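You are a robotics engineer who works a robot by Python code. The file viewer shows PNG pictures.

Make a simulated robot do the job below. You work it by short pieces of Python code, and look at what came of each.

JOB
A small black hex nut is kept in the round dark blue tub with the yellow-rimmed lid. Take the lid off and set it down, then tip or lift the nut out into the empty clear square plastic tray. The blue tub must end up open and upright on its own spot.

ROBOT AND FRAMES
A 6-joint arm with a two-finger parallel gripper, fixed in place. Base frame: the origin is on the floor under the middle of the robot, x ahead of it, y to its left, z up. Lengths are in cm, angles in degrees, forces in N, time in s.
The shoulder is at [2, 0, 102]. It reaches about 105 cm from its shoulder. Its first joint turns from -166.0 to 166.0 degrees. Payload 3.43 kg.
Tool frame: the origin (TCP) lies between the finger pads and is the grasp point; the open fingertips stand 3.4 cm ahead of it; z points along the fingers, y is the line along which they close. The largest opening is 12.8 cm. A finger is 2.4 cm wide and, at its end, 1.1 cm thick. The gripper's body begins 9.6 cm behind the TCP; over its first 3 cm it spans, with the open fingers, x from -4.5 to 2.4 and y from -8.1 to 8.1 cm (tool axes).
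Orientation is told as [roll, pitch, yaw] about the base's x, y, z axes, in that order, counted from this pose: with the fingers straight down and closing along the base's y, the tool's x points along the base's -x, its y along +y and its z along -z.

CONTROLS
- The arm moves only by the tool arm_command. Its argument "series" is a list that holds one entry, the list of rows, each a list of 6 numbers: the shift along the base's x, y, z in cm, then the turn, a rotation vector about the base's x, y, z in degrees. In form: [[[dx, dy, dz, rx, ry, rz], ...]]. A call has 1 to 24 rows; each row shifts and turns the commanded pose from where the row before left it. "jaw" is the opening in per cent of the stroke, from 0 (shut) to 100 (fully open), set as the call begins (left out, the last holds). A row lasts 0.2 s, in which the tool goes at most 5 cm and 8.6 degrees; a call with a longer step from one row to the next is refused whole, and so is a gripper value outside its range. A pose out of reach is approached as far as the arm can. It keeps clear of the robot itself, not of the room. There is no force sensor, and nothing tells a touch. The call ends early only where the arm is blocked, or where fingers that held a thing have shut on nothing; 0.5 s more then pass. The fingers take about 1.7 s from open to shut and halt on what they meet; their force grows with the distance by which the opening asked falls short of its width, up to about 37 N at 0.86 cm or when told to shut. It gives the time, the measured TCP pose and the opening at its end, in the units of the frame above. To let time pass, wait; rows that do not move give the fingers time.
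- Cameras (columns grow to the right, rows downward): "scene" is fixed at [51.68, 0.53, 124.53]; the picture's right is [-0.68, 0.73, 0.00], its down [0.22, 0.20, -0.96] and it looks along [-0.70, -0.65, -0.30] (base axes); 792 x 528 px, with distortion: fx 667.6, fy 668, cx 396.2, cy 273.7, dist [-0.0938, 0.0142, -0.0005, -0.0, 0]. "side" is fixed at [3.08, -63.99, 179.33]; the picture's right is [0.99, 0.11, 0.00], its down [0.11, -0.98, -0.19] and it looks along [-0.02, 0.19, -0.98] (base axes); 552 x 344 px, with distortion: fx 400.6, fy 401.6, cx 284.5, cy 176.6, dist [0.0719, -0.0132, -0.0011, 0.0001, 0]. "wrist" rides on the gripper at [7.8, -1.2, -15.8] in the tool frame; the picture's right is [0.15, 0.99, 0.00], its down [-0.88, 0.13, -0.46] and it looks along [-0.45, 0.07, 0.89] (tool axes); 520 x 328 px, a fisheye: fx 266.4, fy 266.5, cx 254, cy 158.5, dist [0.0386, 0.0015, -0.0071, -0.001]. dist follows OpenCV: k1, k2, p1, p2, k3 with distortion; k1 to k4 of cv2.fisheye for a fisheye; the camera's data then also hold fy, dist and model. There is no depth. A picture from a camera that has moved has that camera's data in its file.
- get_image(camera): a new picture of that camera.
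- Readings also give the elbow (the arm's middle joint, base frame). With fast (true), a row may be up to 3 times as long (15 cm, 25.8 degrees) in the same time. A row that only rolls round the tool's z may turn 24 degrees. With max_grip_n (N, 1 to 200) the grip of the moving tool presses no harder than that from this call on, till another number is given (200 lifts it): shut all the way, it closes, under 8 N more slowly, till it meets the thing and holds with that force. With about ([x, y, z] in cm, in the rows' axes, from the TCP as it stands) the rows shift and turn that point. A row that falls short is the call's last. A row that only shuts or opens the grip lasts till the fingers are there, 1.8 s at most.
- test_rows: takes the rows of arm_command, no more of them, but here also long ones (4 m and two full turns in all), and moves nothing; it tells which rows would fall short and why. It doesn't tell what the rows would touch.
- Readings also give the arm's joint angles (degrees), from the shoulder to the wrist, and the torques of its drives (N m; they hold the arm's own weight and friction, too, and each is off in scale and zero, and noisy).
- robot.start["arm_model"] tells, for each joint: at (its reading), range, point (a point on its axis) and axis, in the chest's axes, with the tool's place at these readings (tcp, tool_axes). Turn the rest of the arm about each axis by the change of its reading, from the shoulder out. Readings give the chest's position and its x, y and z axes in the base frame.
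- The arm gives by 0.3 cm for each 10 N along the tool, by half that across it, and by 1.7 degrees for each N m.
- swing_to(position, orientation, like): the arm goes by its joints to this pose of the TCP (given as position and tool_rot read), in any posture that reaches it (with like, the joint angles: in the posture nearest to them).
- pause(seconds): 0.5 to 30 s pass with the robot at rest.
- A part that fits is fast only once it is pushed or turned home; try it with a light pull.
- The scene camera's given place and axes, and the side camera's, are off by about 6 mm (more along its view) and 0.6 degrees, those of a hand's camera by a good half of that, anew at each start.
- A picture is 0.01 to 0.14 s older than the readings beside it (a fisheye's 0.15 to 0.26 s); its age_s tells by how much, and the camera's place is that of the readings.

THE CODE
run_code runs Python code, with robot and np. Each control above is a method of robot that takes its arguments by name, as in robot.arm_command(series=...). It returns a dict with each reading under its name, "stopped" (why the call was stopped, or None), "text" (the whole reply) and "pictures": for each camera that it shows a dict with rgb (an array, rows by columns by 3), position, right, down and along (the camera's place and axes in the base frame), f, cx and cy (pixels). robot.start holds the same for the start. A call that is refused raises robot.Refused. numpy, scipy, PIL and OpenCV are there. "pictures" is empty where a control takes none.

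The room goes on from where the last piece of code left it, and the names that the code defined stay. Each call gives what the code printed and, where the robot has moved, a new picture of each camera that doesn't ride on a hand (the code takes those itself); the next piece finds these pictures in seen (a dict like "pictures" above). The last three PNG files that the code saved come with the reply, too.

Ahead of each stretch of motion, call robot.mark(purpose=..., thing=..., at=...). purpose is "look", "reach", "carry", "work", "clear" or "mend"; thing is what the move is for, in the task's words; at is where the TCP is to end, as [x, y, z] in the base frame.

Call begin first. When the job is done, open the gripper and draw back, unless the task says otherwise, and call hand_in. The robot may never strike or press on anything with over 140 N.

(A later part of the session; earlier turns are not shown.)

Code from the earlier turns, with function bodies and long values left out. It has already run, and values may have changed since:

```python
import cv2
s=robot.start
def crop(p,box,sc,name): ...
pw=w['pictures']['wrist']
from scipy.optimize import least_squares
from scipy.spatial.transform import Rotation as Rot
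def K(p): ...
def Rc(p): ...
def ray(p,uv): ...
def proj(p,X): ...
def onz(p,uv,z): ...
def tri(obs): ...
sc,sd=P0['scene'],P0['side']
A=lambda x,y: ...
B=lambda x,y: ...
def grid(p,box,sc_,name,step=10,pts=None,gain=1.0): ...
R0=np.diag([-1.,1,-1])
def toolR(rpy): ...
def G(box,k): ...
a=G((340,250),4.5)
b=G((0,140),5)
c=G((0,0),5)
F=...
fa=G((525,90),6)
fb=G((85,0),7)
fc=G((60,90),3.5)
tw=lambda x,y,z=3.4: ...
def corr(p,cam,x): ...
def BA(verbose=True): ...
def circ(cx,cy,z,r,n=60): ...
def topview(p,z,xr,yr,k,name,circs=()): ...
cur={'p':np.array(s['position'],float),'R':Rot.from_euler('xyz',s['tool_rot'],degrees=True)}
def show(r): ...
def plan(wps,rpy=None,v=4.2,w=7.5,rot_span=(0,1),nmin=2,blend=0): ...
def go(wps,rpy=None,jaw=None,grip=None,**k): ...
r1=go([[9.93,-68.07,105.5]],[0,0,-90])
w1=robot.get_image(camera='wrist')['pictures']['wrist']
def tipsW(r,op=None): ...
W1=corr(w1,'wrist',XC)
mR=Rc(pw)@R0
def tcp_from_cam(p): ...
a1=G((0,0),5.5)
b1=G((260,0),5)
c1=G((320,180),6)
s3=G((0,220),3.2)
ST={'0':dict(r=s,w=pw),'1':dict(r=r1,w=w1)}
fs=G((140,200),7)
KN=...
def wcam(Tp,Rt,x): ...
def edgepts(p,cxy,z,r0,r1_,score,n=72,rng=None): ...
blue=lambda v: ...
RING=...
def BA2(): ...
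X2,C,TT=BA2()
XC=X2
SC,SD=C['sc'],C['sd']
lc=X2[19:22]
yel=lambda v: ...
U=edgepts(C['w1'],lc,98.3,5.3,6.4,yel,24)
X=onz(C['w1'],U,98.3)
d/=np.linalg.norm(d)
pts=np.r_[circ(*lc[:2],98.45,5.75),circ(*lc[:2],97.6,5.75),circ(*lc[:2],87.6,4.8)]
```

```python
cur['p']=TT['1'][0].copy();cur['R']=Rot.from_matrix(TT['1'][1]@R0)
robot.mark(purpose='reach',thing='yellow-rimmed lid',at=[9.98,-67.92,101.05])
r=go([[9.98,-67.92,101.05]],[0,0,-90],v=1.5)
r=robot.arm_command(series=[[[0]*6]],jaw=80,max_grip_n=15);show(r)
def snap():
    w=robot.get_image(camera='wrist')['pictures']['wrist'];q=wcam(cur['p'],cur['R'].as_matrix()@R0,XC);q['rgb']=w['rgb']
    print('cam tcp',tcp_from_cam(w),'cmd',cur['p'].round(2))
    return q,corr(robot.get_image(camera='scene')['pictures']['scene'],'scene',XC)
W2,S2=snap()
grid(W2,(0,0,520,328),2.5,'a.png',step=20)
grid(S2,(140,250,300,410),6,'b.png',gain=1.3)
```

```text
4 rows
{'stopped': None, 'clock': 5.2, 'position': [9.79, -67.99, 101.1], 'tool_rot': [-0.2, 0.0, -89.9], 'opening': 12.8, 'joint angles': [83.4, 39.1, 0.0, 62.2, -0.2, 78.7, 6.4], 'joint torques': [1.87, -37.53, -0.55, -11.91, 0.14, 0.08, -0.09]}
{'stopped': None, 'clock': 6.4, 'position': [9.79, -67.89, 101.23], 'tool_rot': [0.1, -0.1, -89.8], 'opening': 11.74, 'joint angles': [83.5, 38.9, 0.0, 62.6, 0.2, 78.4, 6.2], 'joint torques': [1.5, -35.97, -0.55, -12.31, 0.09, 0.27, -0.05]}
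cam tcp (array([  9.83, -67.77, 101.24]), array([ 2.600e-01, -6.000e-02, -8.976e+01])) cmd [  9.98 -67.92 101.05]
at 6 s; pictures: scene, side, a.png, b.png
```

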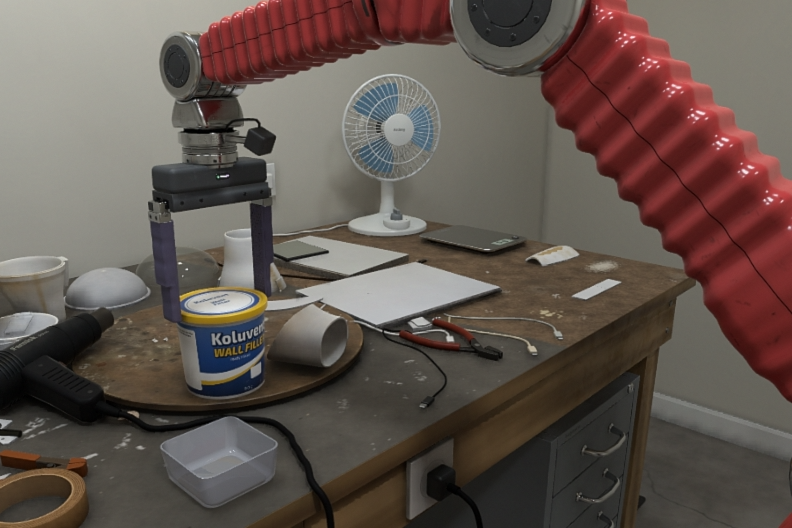

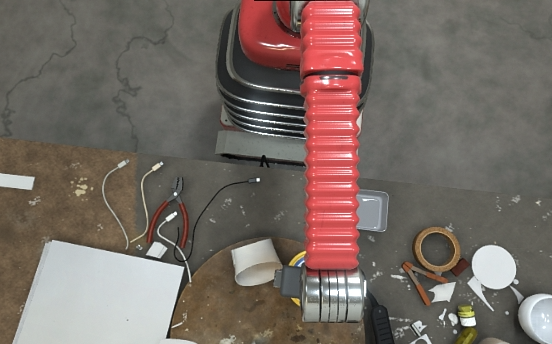

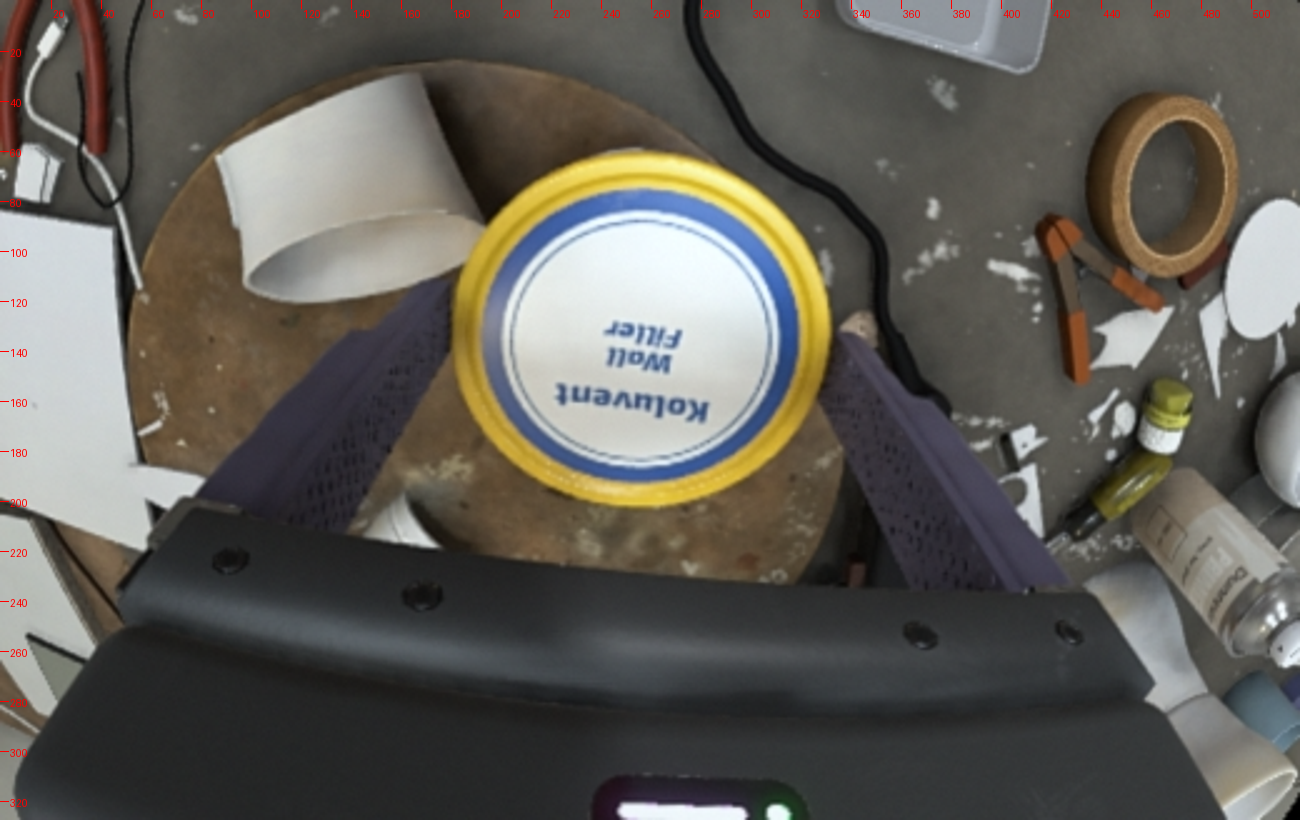

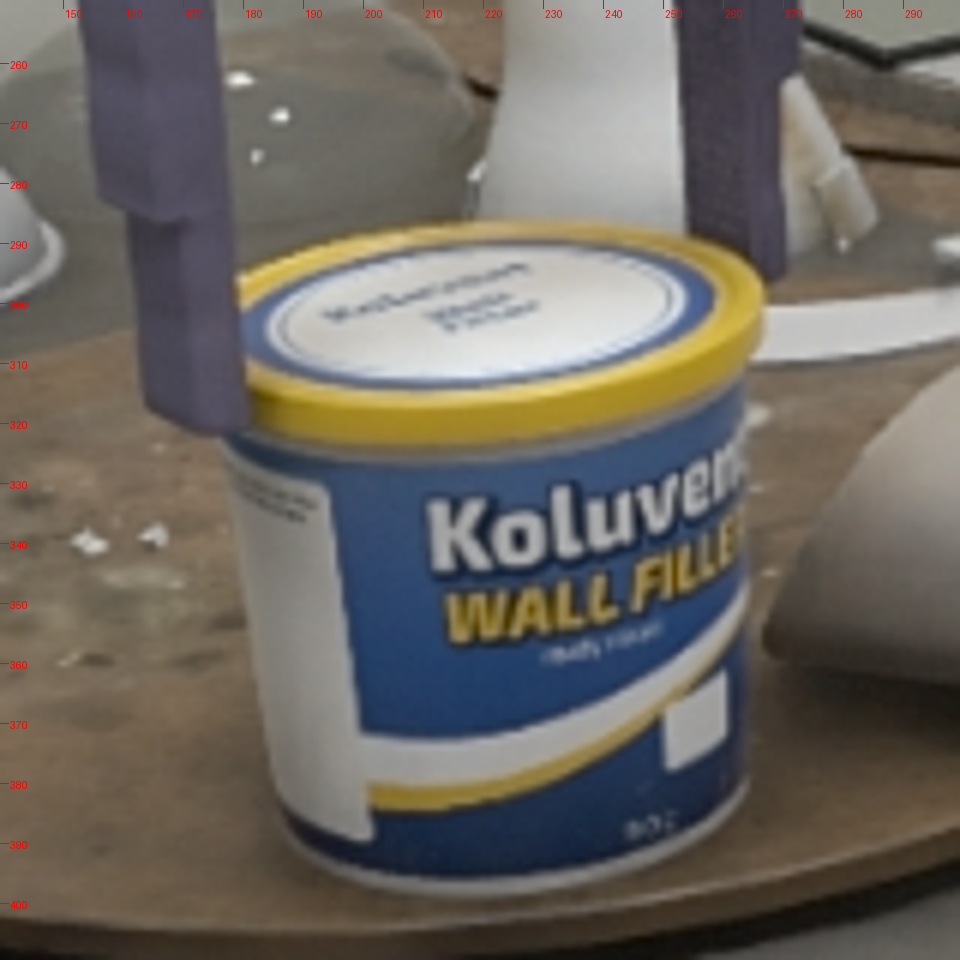

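```python
robot.mark(purpose='work',thing='yellow-rimmed lid',at=[9.98,-67.92,104.5])
r=go([[9.98,-67.92,104.5]],v=1.0)
W3,S3=snap()
grid(W3,(0,0,520,328),2.5,'a.png',step=20)
grid(S3,(140,230,300,410),6,'b.png',gain=1.3)
```

```text
5 rows
{'stopped': None, 'clock': 7.8, 'position': [9.91, -68.01, 104.59], 'tool_rot': [0.1, -0.1, -89.8], 'opening': 11.73, 'joint angles': [83.5, 38.5, 0.0, 58.4, 0.1, 83.0, 6.3], 'joint torques': [1.82, -42.78, -0.7, -16.13, 0.23, 0.2, -0.11]}
cam tcp (array([  9.87, -67.87, 104.62]), array([  0.22,  -0.14, -89.63])) cmd [  9.98 -67.92 104.5 ]
at 8 s; pictures: scene, side, a.png, b.png
```

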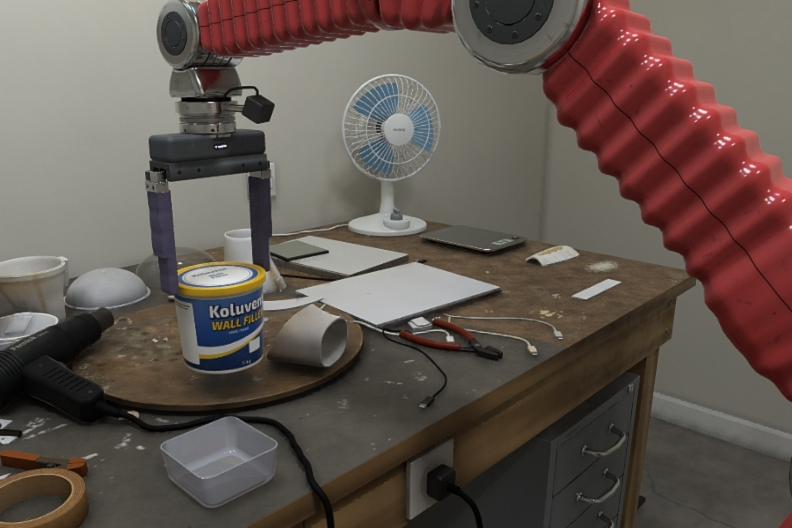

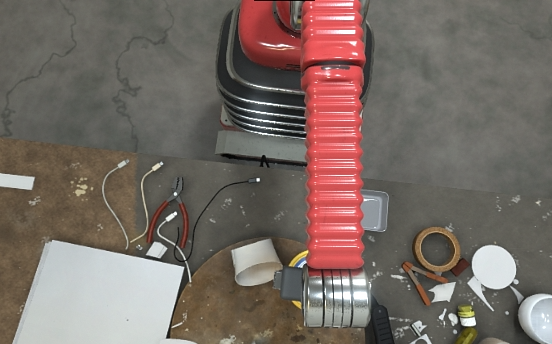

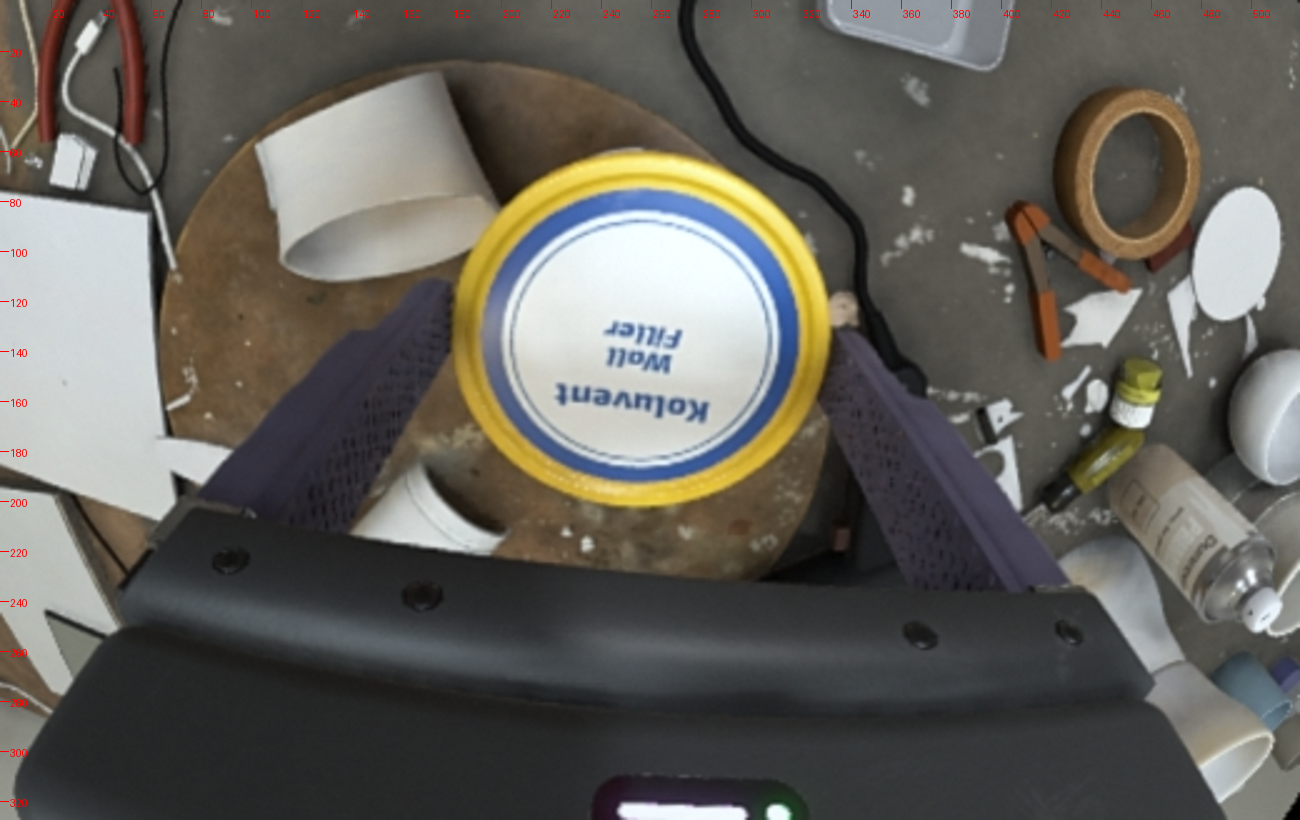

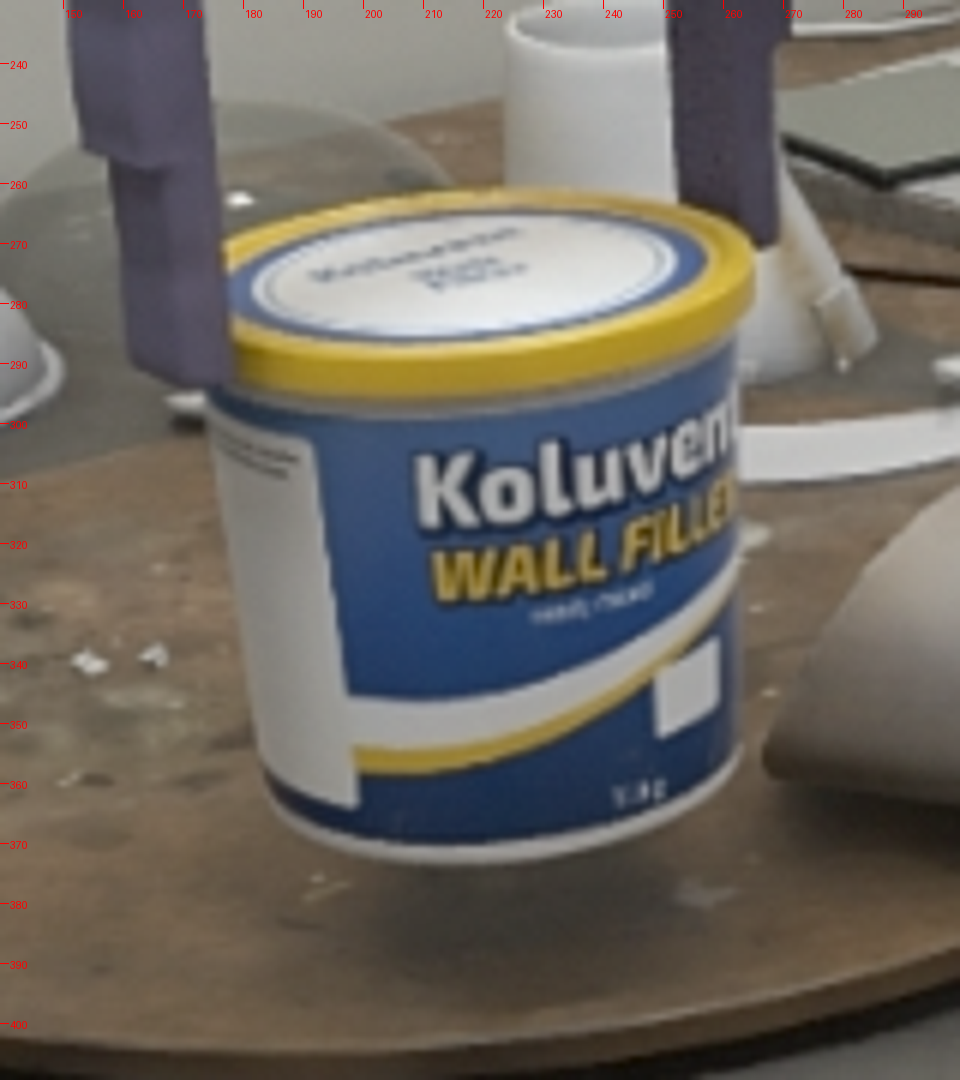

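```python
for i in range(3):
    r=robot.pause(seconds=0.5);show(r)
print(r['elbow'])
def avg(cam,n=8):
    ims=[robot.get_image(camera=cam)['pictures'][cam]['rgb'].astype(float) for _ in range(n)]
    print('noise',np.std(ims,axis=0).mean())
    return np.mean(ims,axis=0).round().astype(np.uint8)
im=avg('scene')
grid(im,(150,250,280,390),8,'b.png',gain=1.4)
```

```text
{'stopped': None, 'clock': 8.3, 'position': [9.9, -68.01, 104.56], 'tool_rot': [0.1, -0.1, -89.8], 'opening': 11.73, 'joint angles': [83.5, 38.5, 0.0, 58.4, 0.1, 82.9, 6.3], 'joint torques': [1.65, -43.39, -0.54, -15.92, 0.18, 0.12, -0.08]}
{'stopped': None, 'clock': 8.8, 'position': [9.9, -68.01, 104.56], 'tool_rot': [0.1, -0.1, -89.8], 'opening': 11.73, 'joint angles': [83.5, 38.5, 0.0, 58.4, 0.1, 82.9, 6.3], 'joint torques': [1.62, -43.38, -0.66, -16.08, 0.17, 0.15, -0.08]}
{'stopped': None, 'clock': 9.3, 'position': [9.9, -68.01, 104.56], 'tool_rot': [0.1, -0.1, -89.8], 'opening': 11.73, 'joint angles': [83.5, 38.5, 0.0, 58.4, 0.1, 82.9, 6.3], 'joint torques': [1.71, -43.32, -0.69, -15.99, 0.17, 0.08, -0.08]}
[5.2, -27.69, 130.92]
noise 0.6905962904564467
at 9 s; pictures: scene, side, b.png
```

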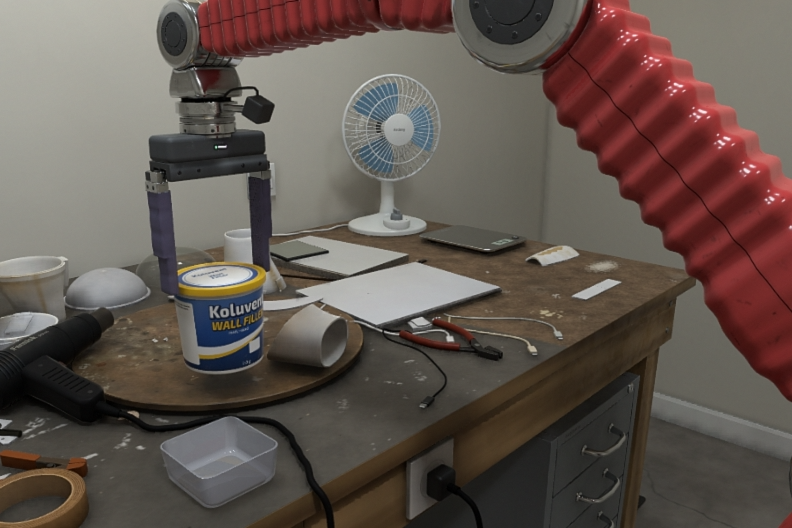

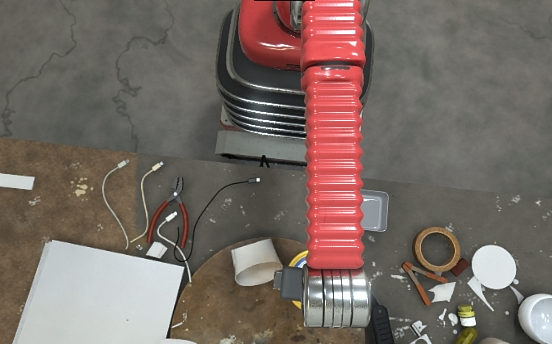

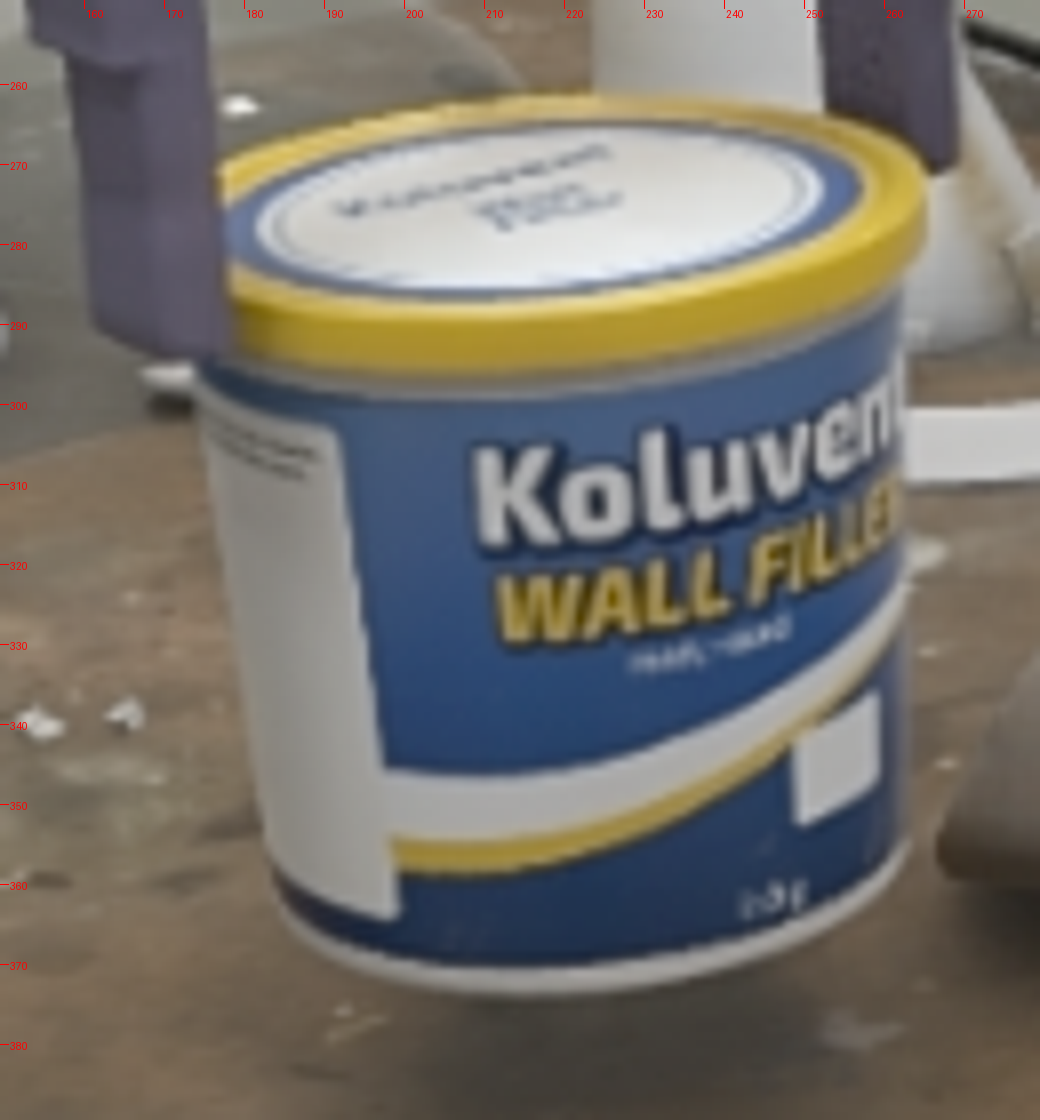

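```python
robot.mark(purpose='mend',thing='blue tub',at=[9.98,-67.92,101.5])
r=go([[9.98,-67.92,101.5]],v=1.0)
def torq(n=4):
    t=np.array([robot.pause(seconds=0.5)['joint torques'] for _ in range(n)]);print('torq',t.mean(0).round(2));return t.mean(0)
tq_h=torq(2)
W4,S4=snap()
grid(W4,(150,40,360,220),6,'a.png',step=20,gain=1.3)
```

```text
4 rows
{'stopped': None, 'clock': 10.5, 'position': [9.91, -68.16, 101.65], 'tool_rot': [0.1, -0.1, -89.8], 'opening': 11.73, 'joint angles': [83.5, 39.2, 0.0, 61.5, 0.1, 79.2, 6.3], 'joint torques': [1.36, -43.41, -0.63, -15.78, 0.16, 0.09, -0.03]}
torq [  1.62 -43.74  -0.58 -15.95   0.16   0.15  -0.08]
cam tcp (array([  9.85, -68.02, 101.59]), array([ 1.600e-01, -1.000e-02, -8.967e+01])) cmd [  9.98 -67.92 101.5 ]
at 12 s; pictures: scene, side, a.png
```

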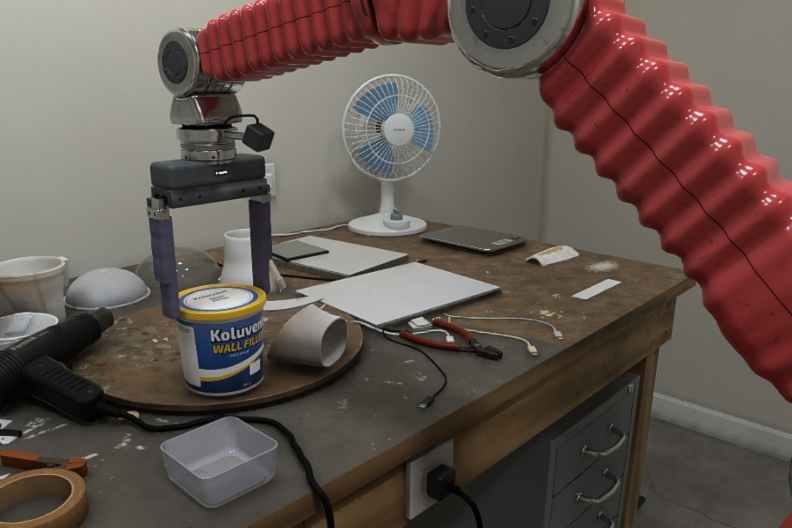

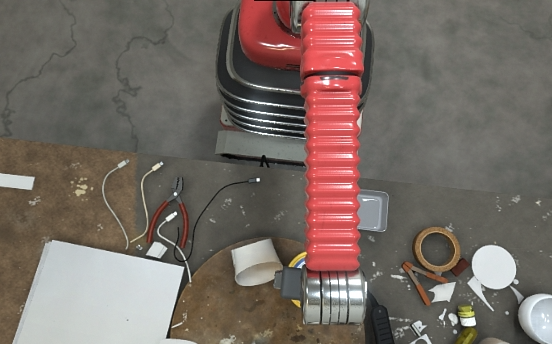

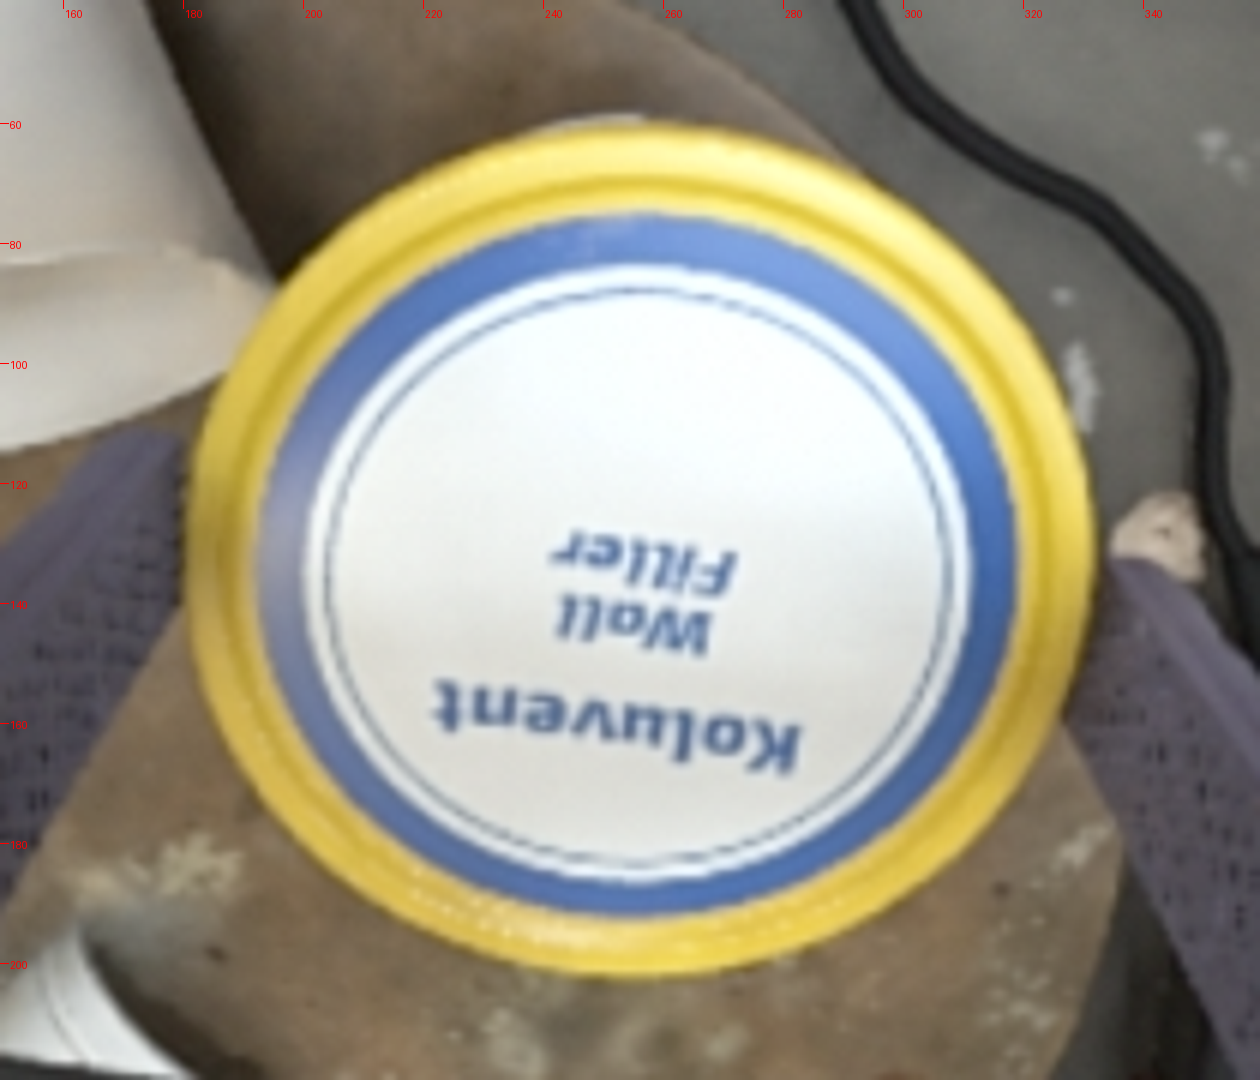

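```python
def ringfit(p,c0,fixz=False):
    U=edgepts(p,c0,c0[2],4.5,5.4,blue,36);return U
def fitring(obs,c0,r=4.85,tilt=False):
    def res(x):
        n=np.array([x[3],x[4],1.]) if tilt else np.array([0,0,1.]);n/=np.linalg.norm(n);out=[]
        for p,U in obs:
            D=ray(p,U);t=((x[:3]-p['position'])@n)/(D@n);X=p['position']+D*t[:,None];d=X-x[:3];L=np.linalg.norm(d,axis=1)
            out.append(np.sign(L-r)*np.linalg.norm(proj(p,x[:3]+d/L[:,None]*r)-U,axis=1))
        return np.concatenate(out)
    o=least_squares(res,np.r_[c0,0,0] if tilt else np.array(c0,float),loss='soft_l1',f_scale=.3);return o.x.round(3),round(float(np.median(abs(o.fun))),2)
def shift(a,b,box,m=40):
    x0,y0,x1,y1=box;t=a[y0:y1,x0:x1];X0=max(0,x0-m);Y0=max(0,y0-m);im=b[Y0:y1+m,X0:x1+m]
    R=cv2.matchTemplate(im,t,cv2.TM_CCOEFF_NORMED);_,v,_,(i,j)=cv2.minMaxLoc(R)
    f=lambda l,c,r:(l-r)/(2*(l-2*c+r))
    return np.array([X0+i-x0+f(*R[j,i-1:i+2]),Y0+j-y0+f(*R[j-1:j+2,i]),v]).round(2)
for nm,S in(('grip',S2),('up',S3),('hover',S4)):
    print(nm,'tub',shift(sc['rgb'],S['rgb'],(205,328,258,388)),'lid',shift(sc['rgb'],S['rgb'],(185,290,250,322)),'pipe',shift(sc['rgb'],S['rgb'],(285,310,350,368),8))
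for nm,W_,z in(('grip',W2,98.46),('up',W3,101.9),('hover',W4,98.9)):
    c0=[9.98,-67.92,z];print(nm,fitring([(W_,ringfit(W_,c0))],c0))
print(proj(SC,[13,-63.5,93])-proj(SC,[13,-63.5,94]))
rr=dict(position=[9.98,-67.92,101.05],tool_rot=[0,0,-90],opening=11.74)
grid(S2,(150,280,210,335),16,'a.png',pts=proj(SC,np.r_[tipsW(rr),circ(9.98,-67.92,97.7,5.8)]),gain=1.5)
```

```text
grip tub [ 0.92 -0.22  0.98] lid [ 0.84 -0.06  0.95] pipe [0.09 0.02 0.94]
up tub [ -0.83 -26.81   0.95] lid [ -0.35 -26.89   0.84] pipe [0.05 0.03 0.95]
hover tub [-0.12 -3.86  0.98] lid [ 0.37 -3.62  0.92] pipe [0.08 0.02 0.94]
grip (array([  9.994, -68.036,  98.197]), 0.1)
up (array([  9.994, -68.035, 101.645]), 0.11)
hover (array([  9.994, -68.036,  98.642]), 0.1)
[0.65914247 7.87226402]
at 12 s; pictures: a.png
```

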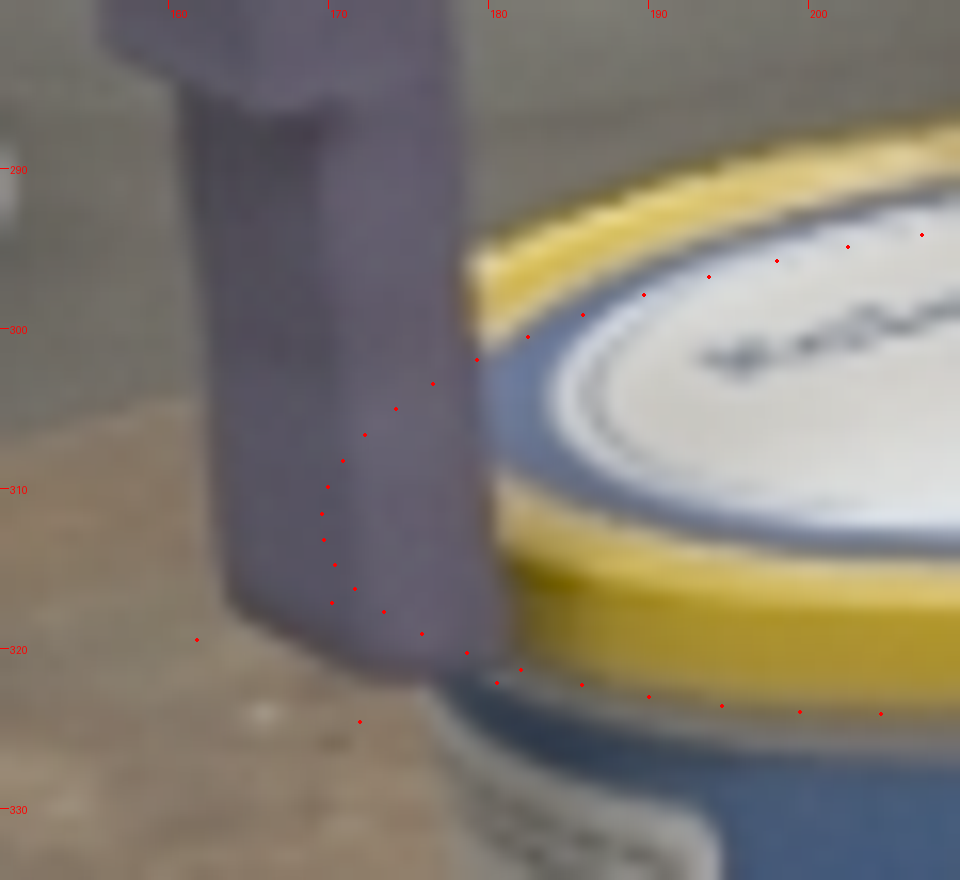

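```python
AM=s['arm_model']
def jac(q):
    pts=[np.array(p,float) for p in AM['point']];ax=[np.array(a_,float) for a_ in AM['axis']];tcp=np.array(AM['tcp'],float)
    for i in range(7):
        if i==2: continue
        R=Rot.from_rotvec(ax[i]/np.linalg.norm(ax[i])*np.radians(q[i]-AM['at'][i]))
        for j in range(i+1,7): pts[j]=pts[i]+R.apply(pts[j]-pts[i]);ax[j]=R.apply(ax[j])
        tcp=pts[i]+R.apply(tcp-pts[i])
    c=tcp+ax[6]*3.0
    return np.array([np.r_[np.cross(ax[i],(c-pts[i])/100),ax[i]] for i in(0,1,3,4,5,6)])
def turn(piv,rv,d=(0,0,0),n=4,**kw):
    piv=np.array(piv,float);rv=np.array(rv,float);d=np.array(d,float);P=[cur['p']]
    for k in range(1,n+1): P.append(piv+d*k/n+Rot.from_rotvec(np.radians(rv*k/n)).apply(cur['p']-piv))
    rows=np.c_[np.diff(P,axis=0),np.tile(rv/n,(n,1))]
    r=robot.arm_command(series=[rows.round(4).tolist()],**kw)
    if r['stopped']: print(r['text']);cur['p']=np.array(r['position'],float);cur['R']=Rot.from_euler('xyz',r['tool_rot'],degrees=True)
    else: cur['p']=P[-1];cur['R']=Rot.from_rotvec(np.radians(rv))*cur['R']
    show(r);return r
def state(name='b.png'):
    W,S=snap()
    print('tub',shift(sc['rgb'],S['rgb'],(205,328,258,388)),'pipe',shift(sc['rgb'],S['rgb'],(285,310,350,368),15),'lid in hand',shift(W4['rgb'],W['rgb'],(195,75,320,190),15))
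    grid(S,(140,240,300,410),6,name,gain=1.3);return W,S
robot.mark(purpose='work',thing='yellow-rimmed lid',at=[9.7,-67.92,101.2])
r=go([[9.98,-67.92,100.85]],v=.5,jaw=70,grip=37)
piv=np.array([9.98-5.85,-67.92,100.85-3.1])
r=turn(piv,[0,-4,0],d=[0,0,-.1],n=4);piv+=[0,0,-.1]
W5,S5=state()
```

```text
2 rows
{'stopped': None, 'clock': 12.3, 'position': [9.9, -68.05, 101.24], 'tool_rot': [0.1, -0.1, -89.7], 'opening': 11.7, 'joint angles': [83.5, 39.3, 0.0, 61.9, 0.2, 78.7, 6.2], 'joint torques': [1.46, -38.07, -0.65, -13.32, 0.19, -0.15, -0.07]}
{'stopped': None, 'clock': 13.6, 'position': [9.54, -68.2, 101.58], 'tool_rot': [4.2, -0.2, -89.8], 'opening': 11.7, 'joint angles': [85.1, 39.0, 0.0, 61.8, 4.1, 78.7, 3.9], 'joint torques': [1.23, -36.02, -0.59, -11.99, 0.21, 0.16, -0.04]}
cam tcp (array([  9.67, -68.11, 101.72]), array([  4.08,  -0.11, -89.77])) cmd [  9.75 -67.92 101.15]
tub [-0.94 -0.4   0.97] pipe [-0.03  0.09  0.96] lid in hand [-0.04 -0.01  0.99]
at 14 s; pictures: scene, side, b.png
```

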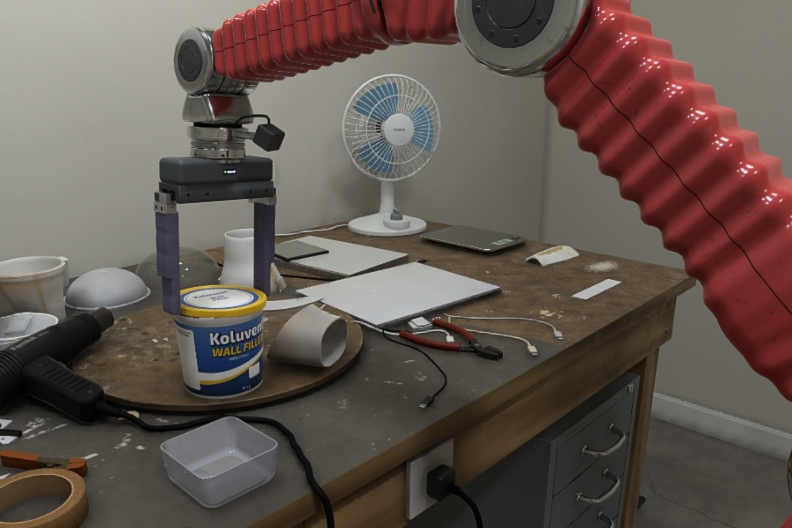

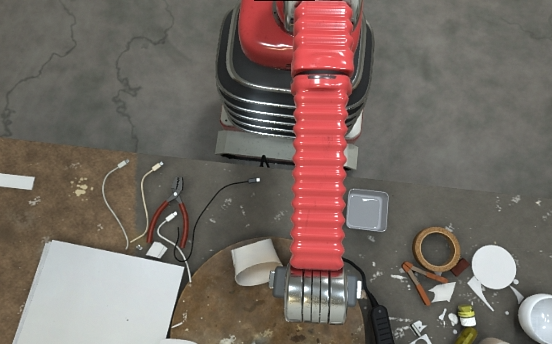

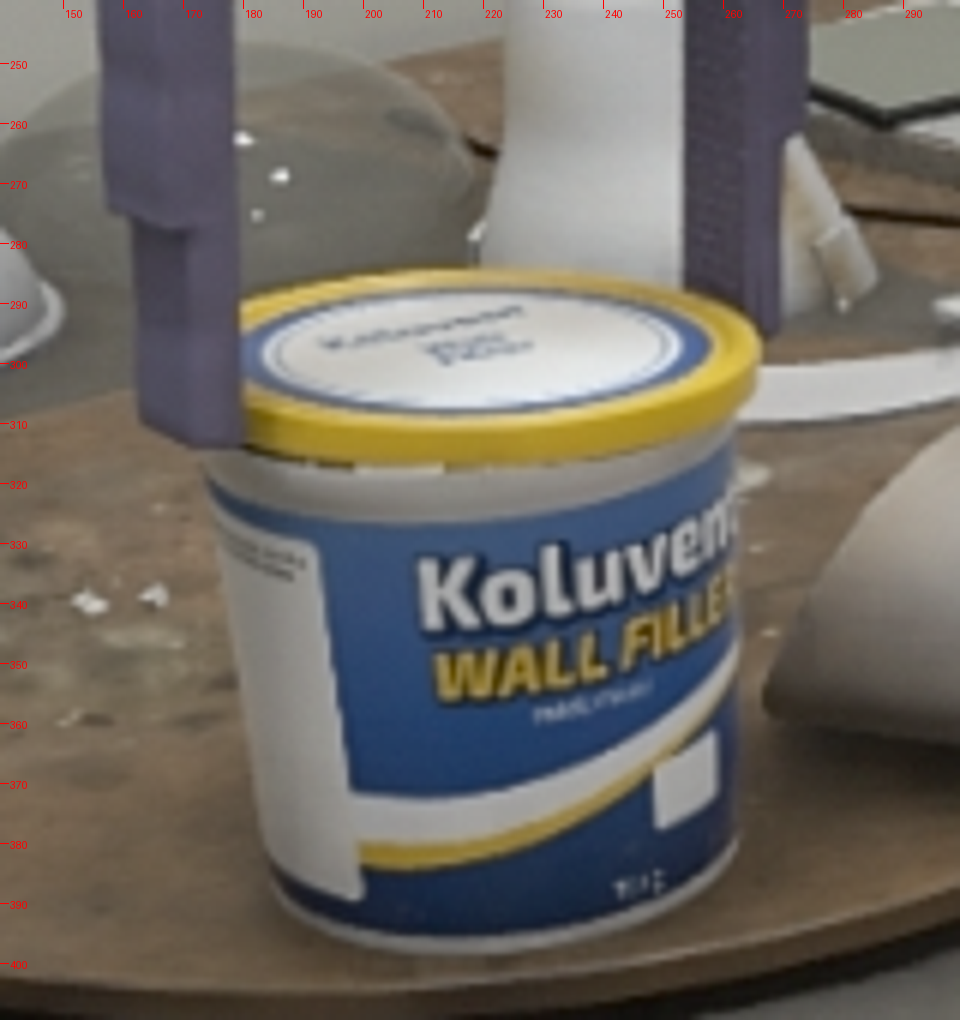

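```python
def sync(r):
    w=robot.get_image(camera='wrist')['pictures']['wrist'];tc,rc=tcp_from_cam(w)
    cur['p']=(tc+np.array(r['position']))/2
    cur['R']=Rot.concatenate([Rot.from_euler('xyz',rc,degrees=True),Rot.from_euler('xyz',r['tool_rot'],degrees=True)]).mean()
sync(r)
robot.mark(purpose='work',thing='yellow-rimmed lid',at=[9.55,-68.1,104.0])
r=go([[9.55,-68.1,104.0]],v=1.0)
if r['joint torques'][3]>-13.3 and r['opening']>11.3:
    robot.mark(purpose='carry',thing='yellow-rimmed lid',at=[1.5,-52.3,89.65])
    r=go([[9.0,-67,105.5],[1.5,-52.3,105.0],[1.5,-52.3,90.2]],[0,0,-90],blend=5,v=3.5,rot_span=(0,.6))
sync(r)
W6,S6=snap()
grid(W6,(0,0,520,328),2.5,'a.png',step=20)
grid(S6,(140,260,460,460),4,'b.png',gain=1.3,step=20)
```

```text
3 rows
{'stopped': None, 'clock': 14.5, 'position': [9.55, -67.97, 103.69], 'tool_rot': [4.2, -0.2, -89.8], 'opening': 11.7, 'joint angles': [85.1, 38.5, 0.0, 59.9, 4.1, 81.2, 4.1], 'joint torques': [1.34, -36.59, -0.53, -11.85, 0.23, 0.1, -0.04]}
11 rows
{'stopped': None, 'clock': 17.1, 'position': [1.54, -52.12, 89.77], 'tool_rot': [-0.2, -0.1, -90.1], 'opening': 11.7, 'joint angles': [90.5, 22.0, 0.0, 107.5, -0.1, 50.5, -0.3], 'joint torques': [1.81, -26.5, -0.53, -10.07, 0.21, 0.06, -0.14]}
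cam tcp (array([  1.48, -52.08,  89.85]), array([-3.000e-02,  1.200e-01, -9.004e+01])) cmd [  1.51 -52.1   89.81]
at 17 s; pictures: scene, side, a.png, b.png
```

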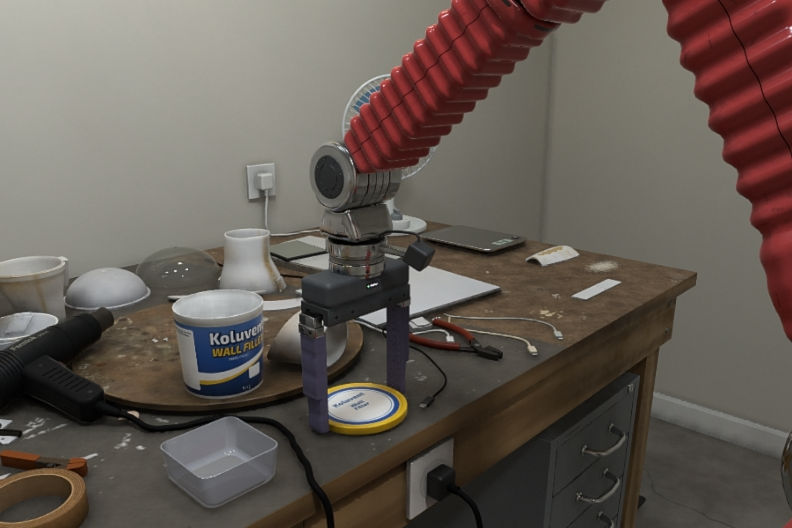

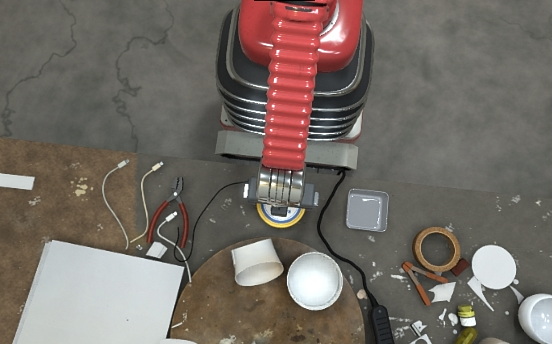

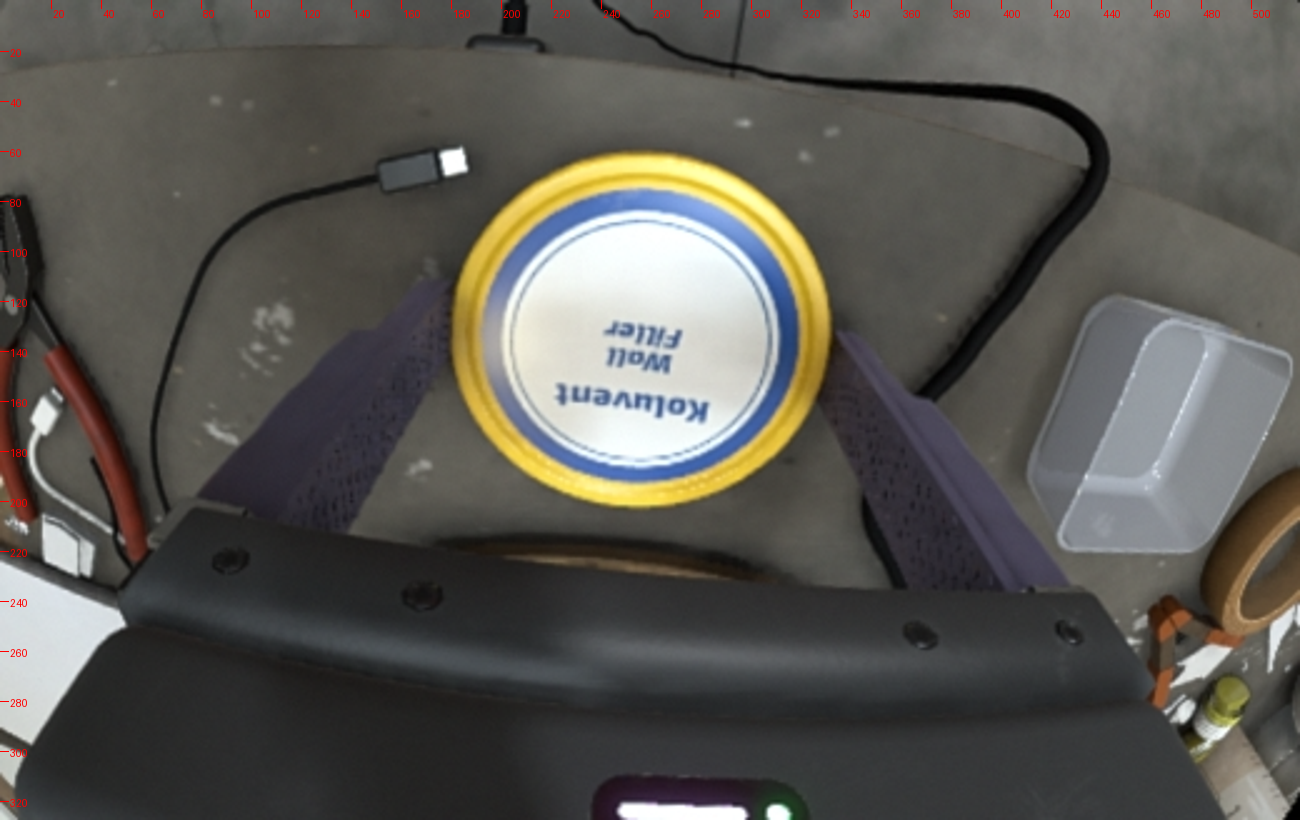

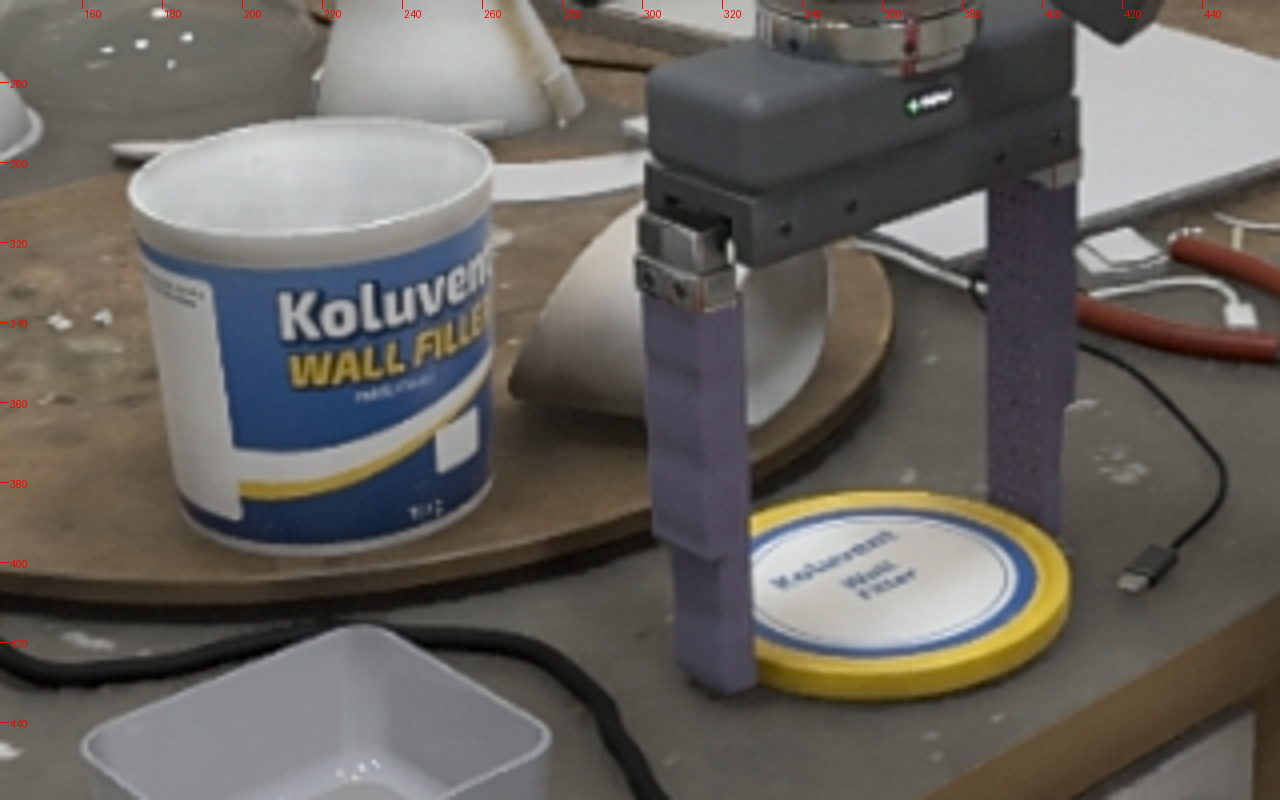

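```python
c0=[1.5,-52.2,86.95];print(fitring([(S6,ringfit(S6,c0)),(W6,ringfit(W6,c0))],c0))
robot.mark(purpose='carry',thing='yellow-rimmed lid',at=[1.5,-52.1,89.55])
r=go([[cur['p'][0],cur['p'][1],89.55]],v=.5)
robot.mark(purpose='clear',thing='yellow-rimmed lid',at=[1.5,-52.1,89.55])
r=robot.arm_command(series=[[[0]*6]],jaw=100);show(r)
D7=dict(SD);D7['rgb']=avg('side')
grid(D7,(275,240,355,320),12,'a.png',gain=.6,pts=proj(SD,circ(10.1,-67.9,87.8,4.6,24)))
```

```text
(array([  1.493, -52.178,  87.029]), 0.21)
2 rows
{'stopped': None, 'clock': 17.8, 'position': [1.54, -52.26, 89.44], 'tool_rot': [-0.1, 0.1, -90.2], 'opening': 11.7, 'joint angles': [90.4, 22.3, 0.0, 107.5, -0.1, 50.3, -0.2], 'joint torques': [1.49, -27.3, -0.64, -10.53, 0.06, 0.23, -0.04]}
{'stopped': None, 'clock': 18.6, 'position': [1.54, -52.27, 89.44], 'tool_rot': [-0.1, 0.0, -90.2], 'opening': 12.8, 'joint angles': [90.4, 22.3, 0.0, 107.4, -0.1, 50.3, -0.2], 'joint torques': [1.62, -27.08, -0.62, -10.25, 0.17, 0.16, -0.09]}
noise 0.7283015584911301
at 19 s; pictures: scene, side, a.png
```

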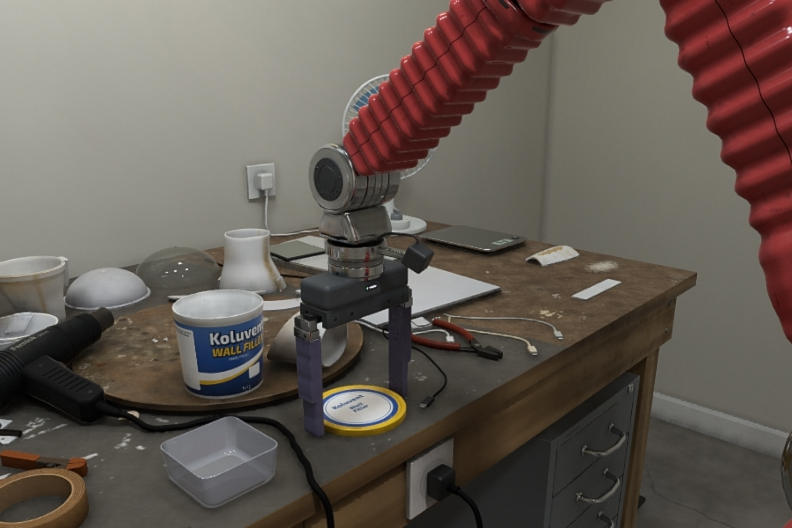

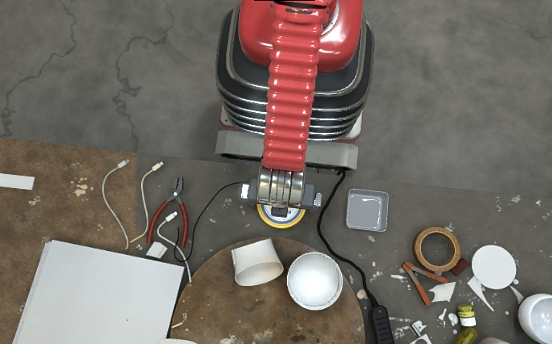

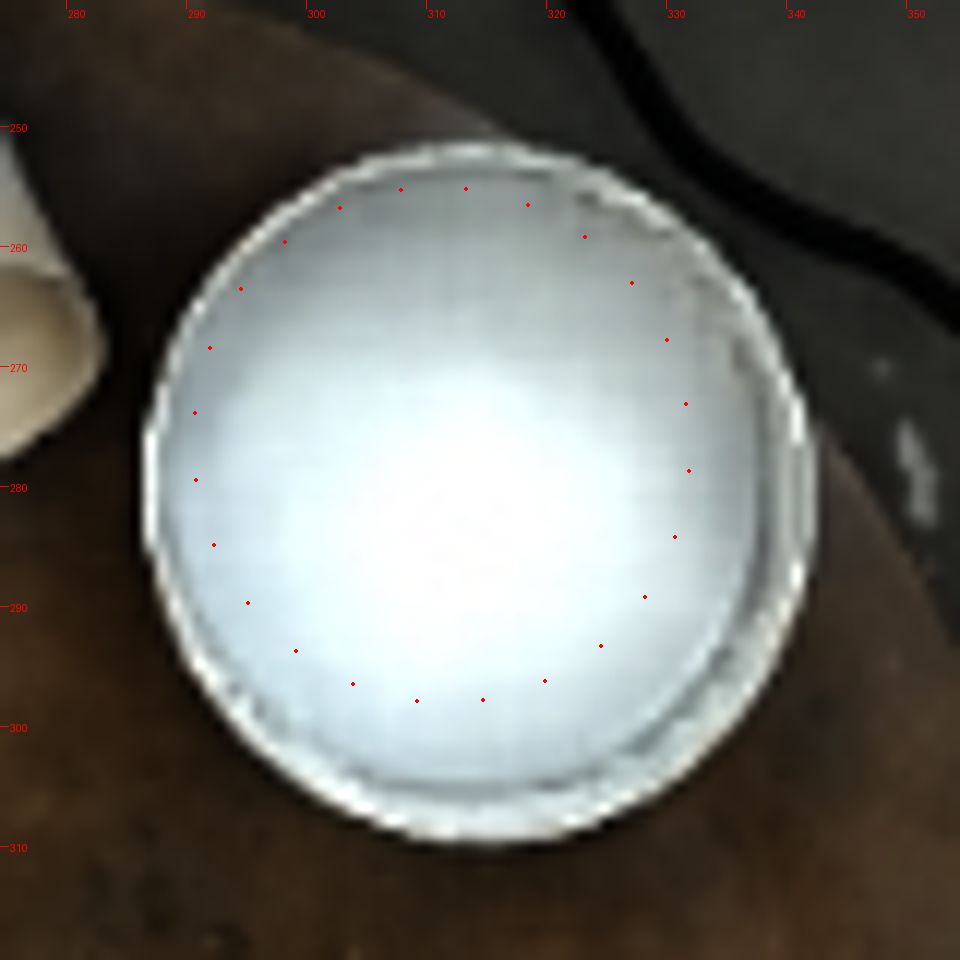

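```python
robot.mark(purpose='reach',thing='black hex nut',at=[10.1,-68.3,104.0])
r=go([[1.5,-52.1,105.5],[10.1,-68.3,104.0]],[0,0,-90],blend=6,v=3.5)
sync(r)
W8,S8=snap()
grid(W8,(0,0,520,328),2.5,'a.png',step=20)
grid(W8,(175,45,335,195),7,'b.png',step=20)
```

```text
12 rows
{'stopped': None, 'clock': 21.4, 'position': [10.1, -68.51, 104.06], 'tool_rot': [-0.1, 0.2, -90.2], 'opening': 12.8, 'joint angles': [83.2, 40.0, 0.0, 56.7, -0.1, 83.5, 6.9], 'joint torques': [1.63, -37.55, -0.62, -11.94, 0.25, 0.09, -0.12]}
cam tcp (array([ 10.03, -68.4 , 104.  ]), array([ -0.11,   0.24, -90.08])) cmd [ 10.06 -68.46 104.03]
at 21 s; pictures: scene, side, a.png, b.png
```

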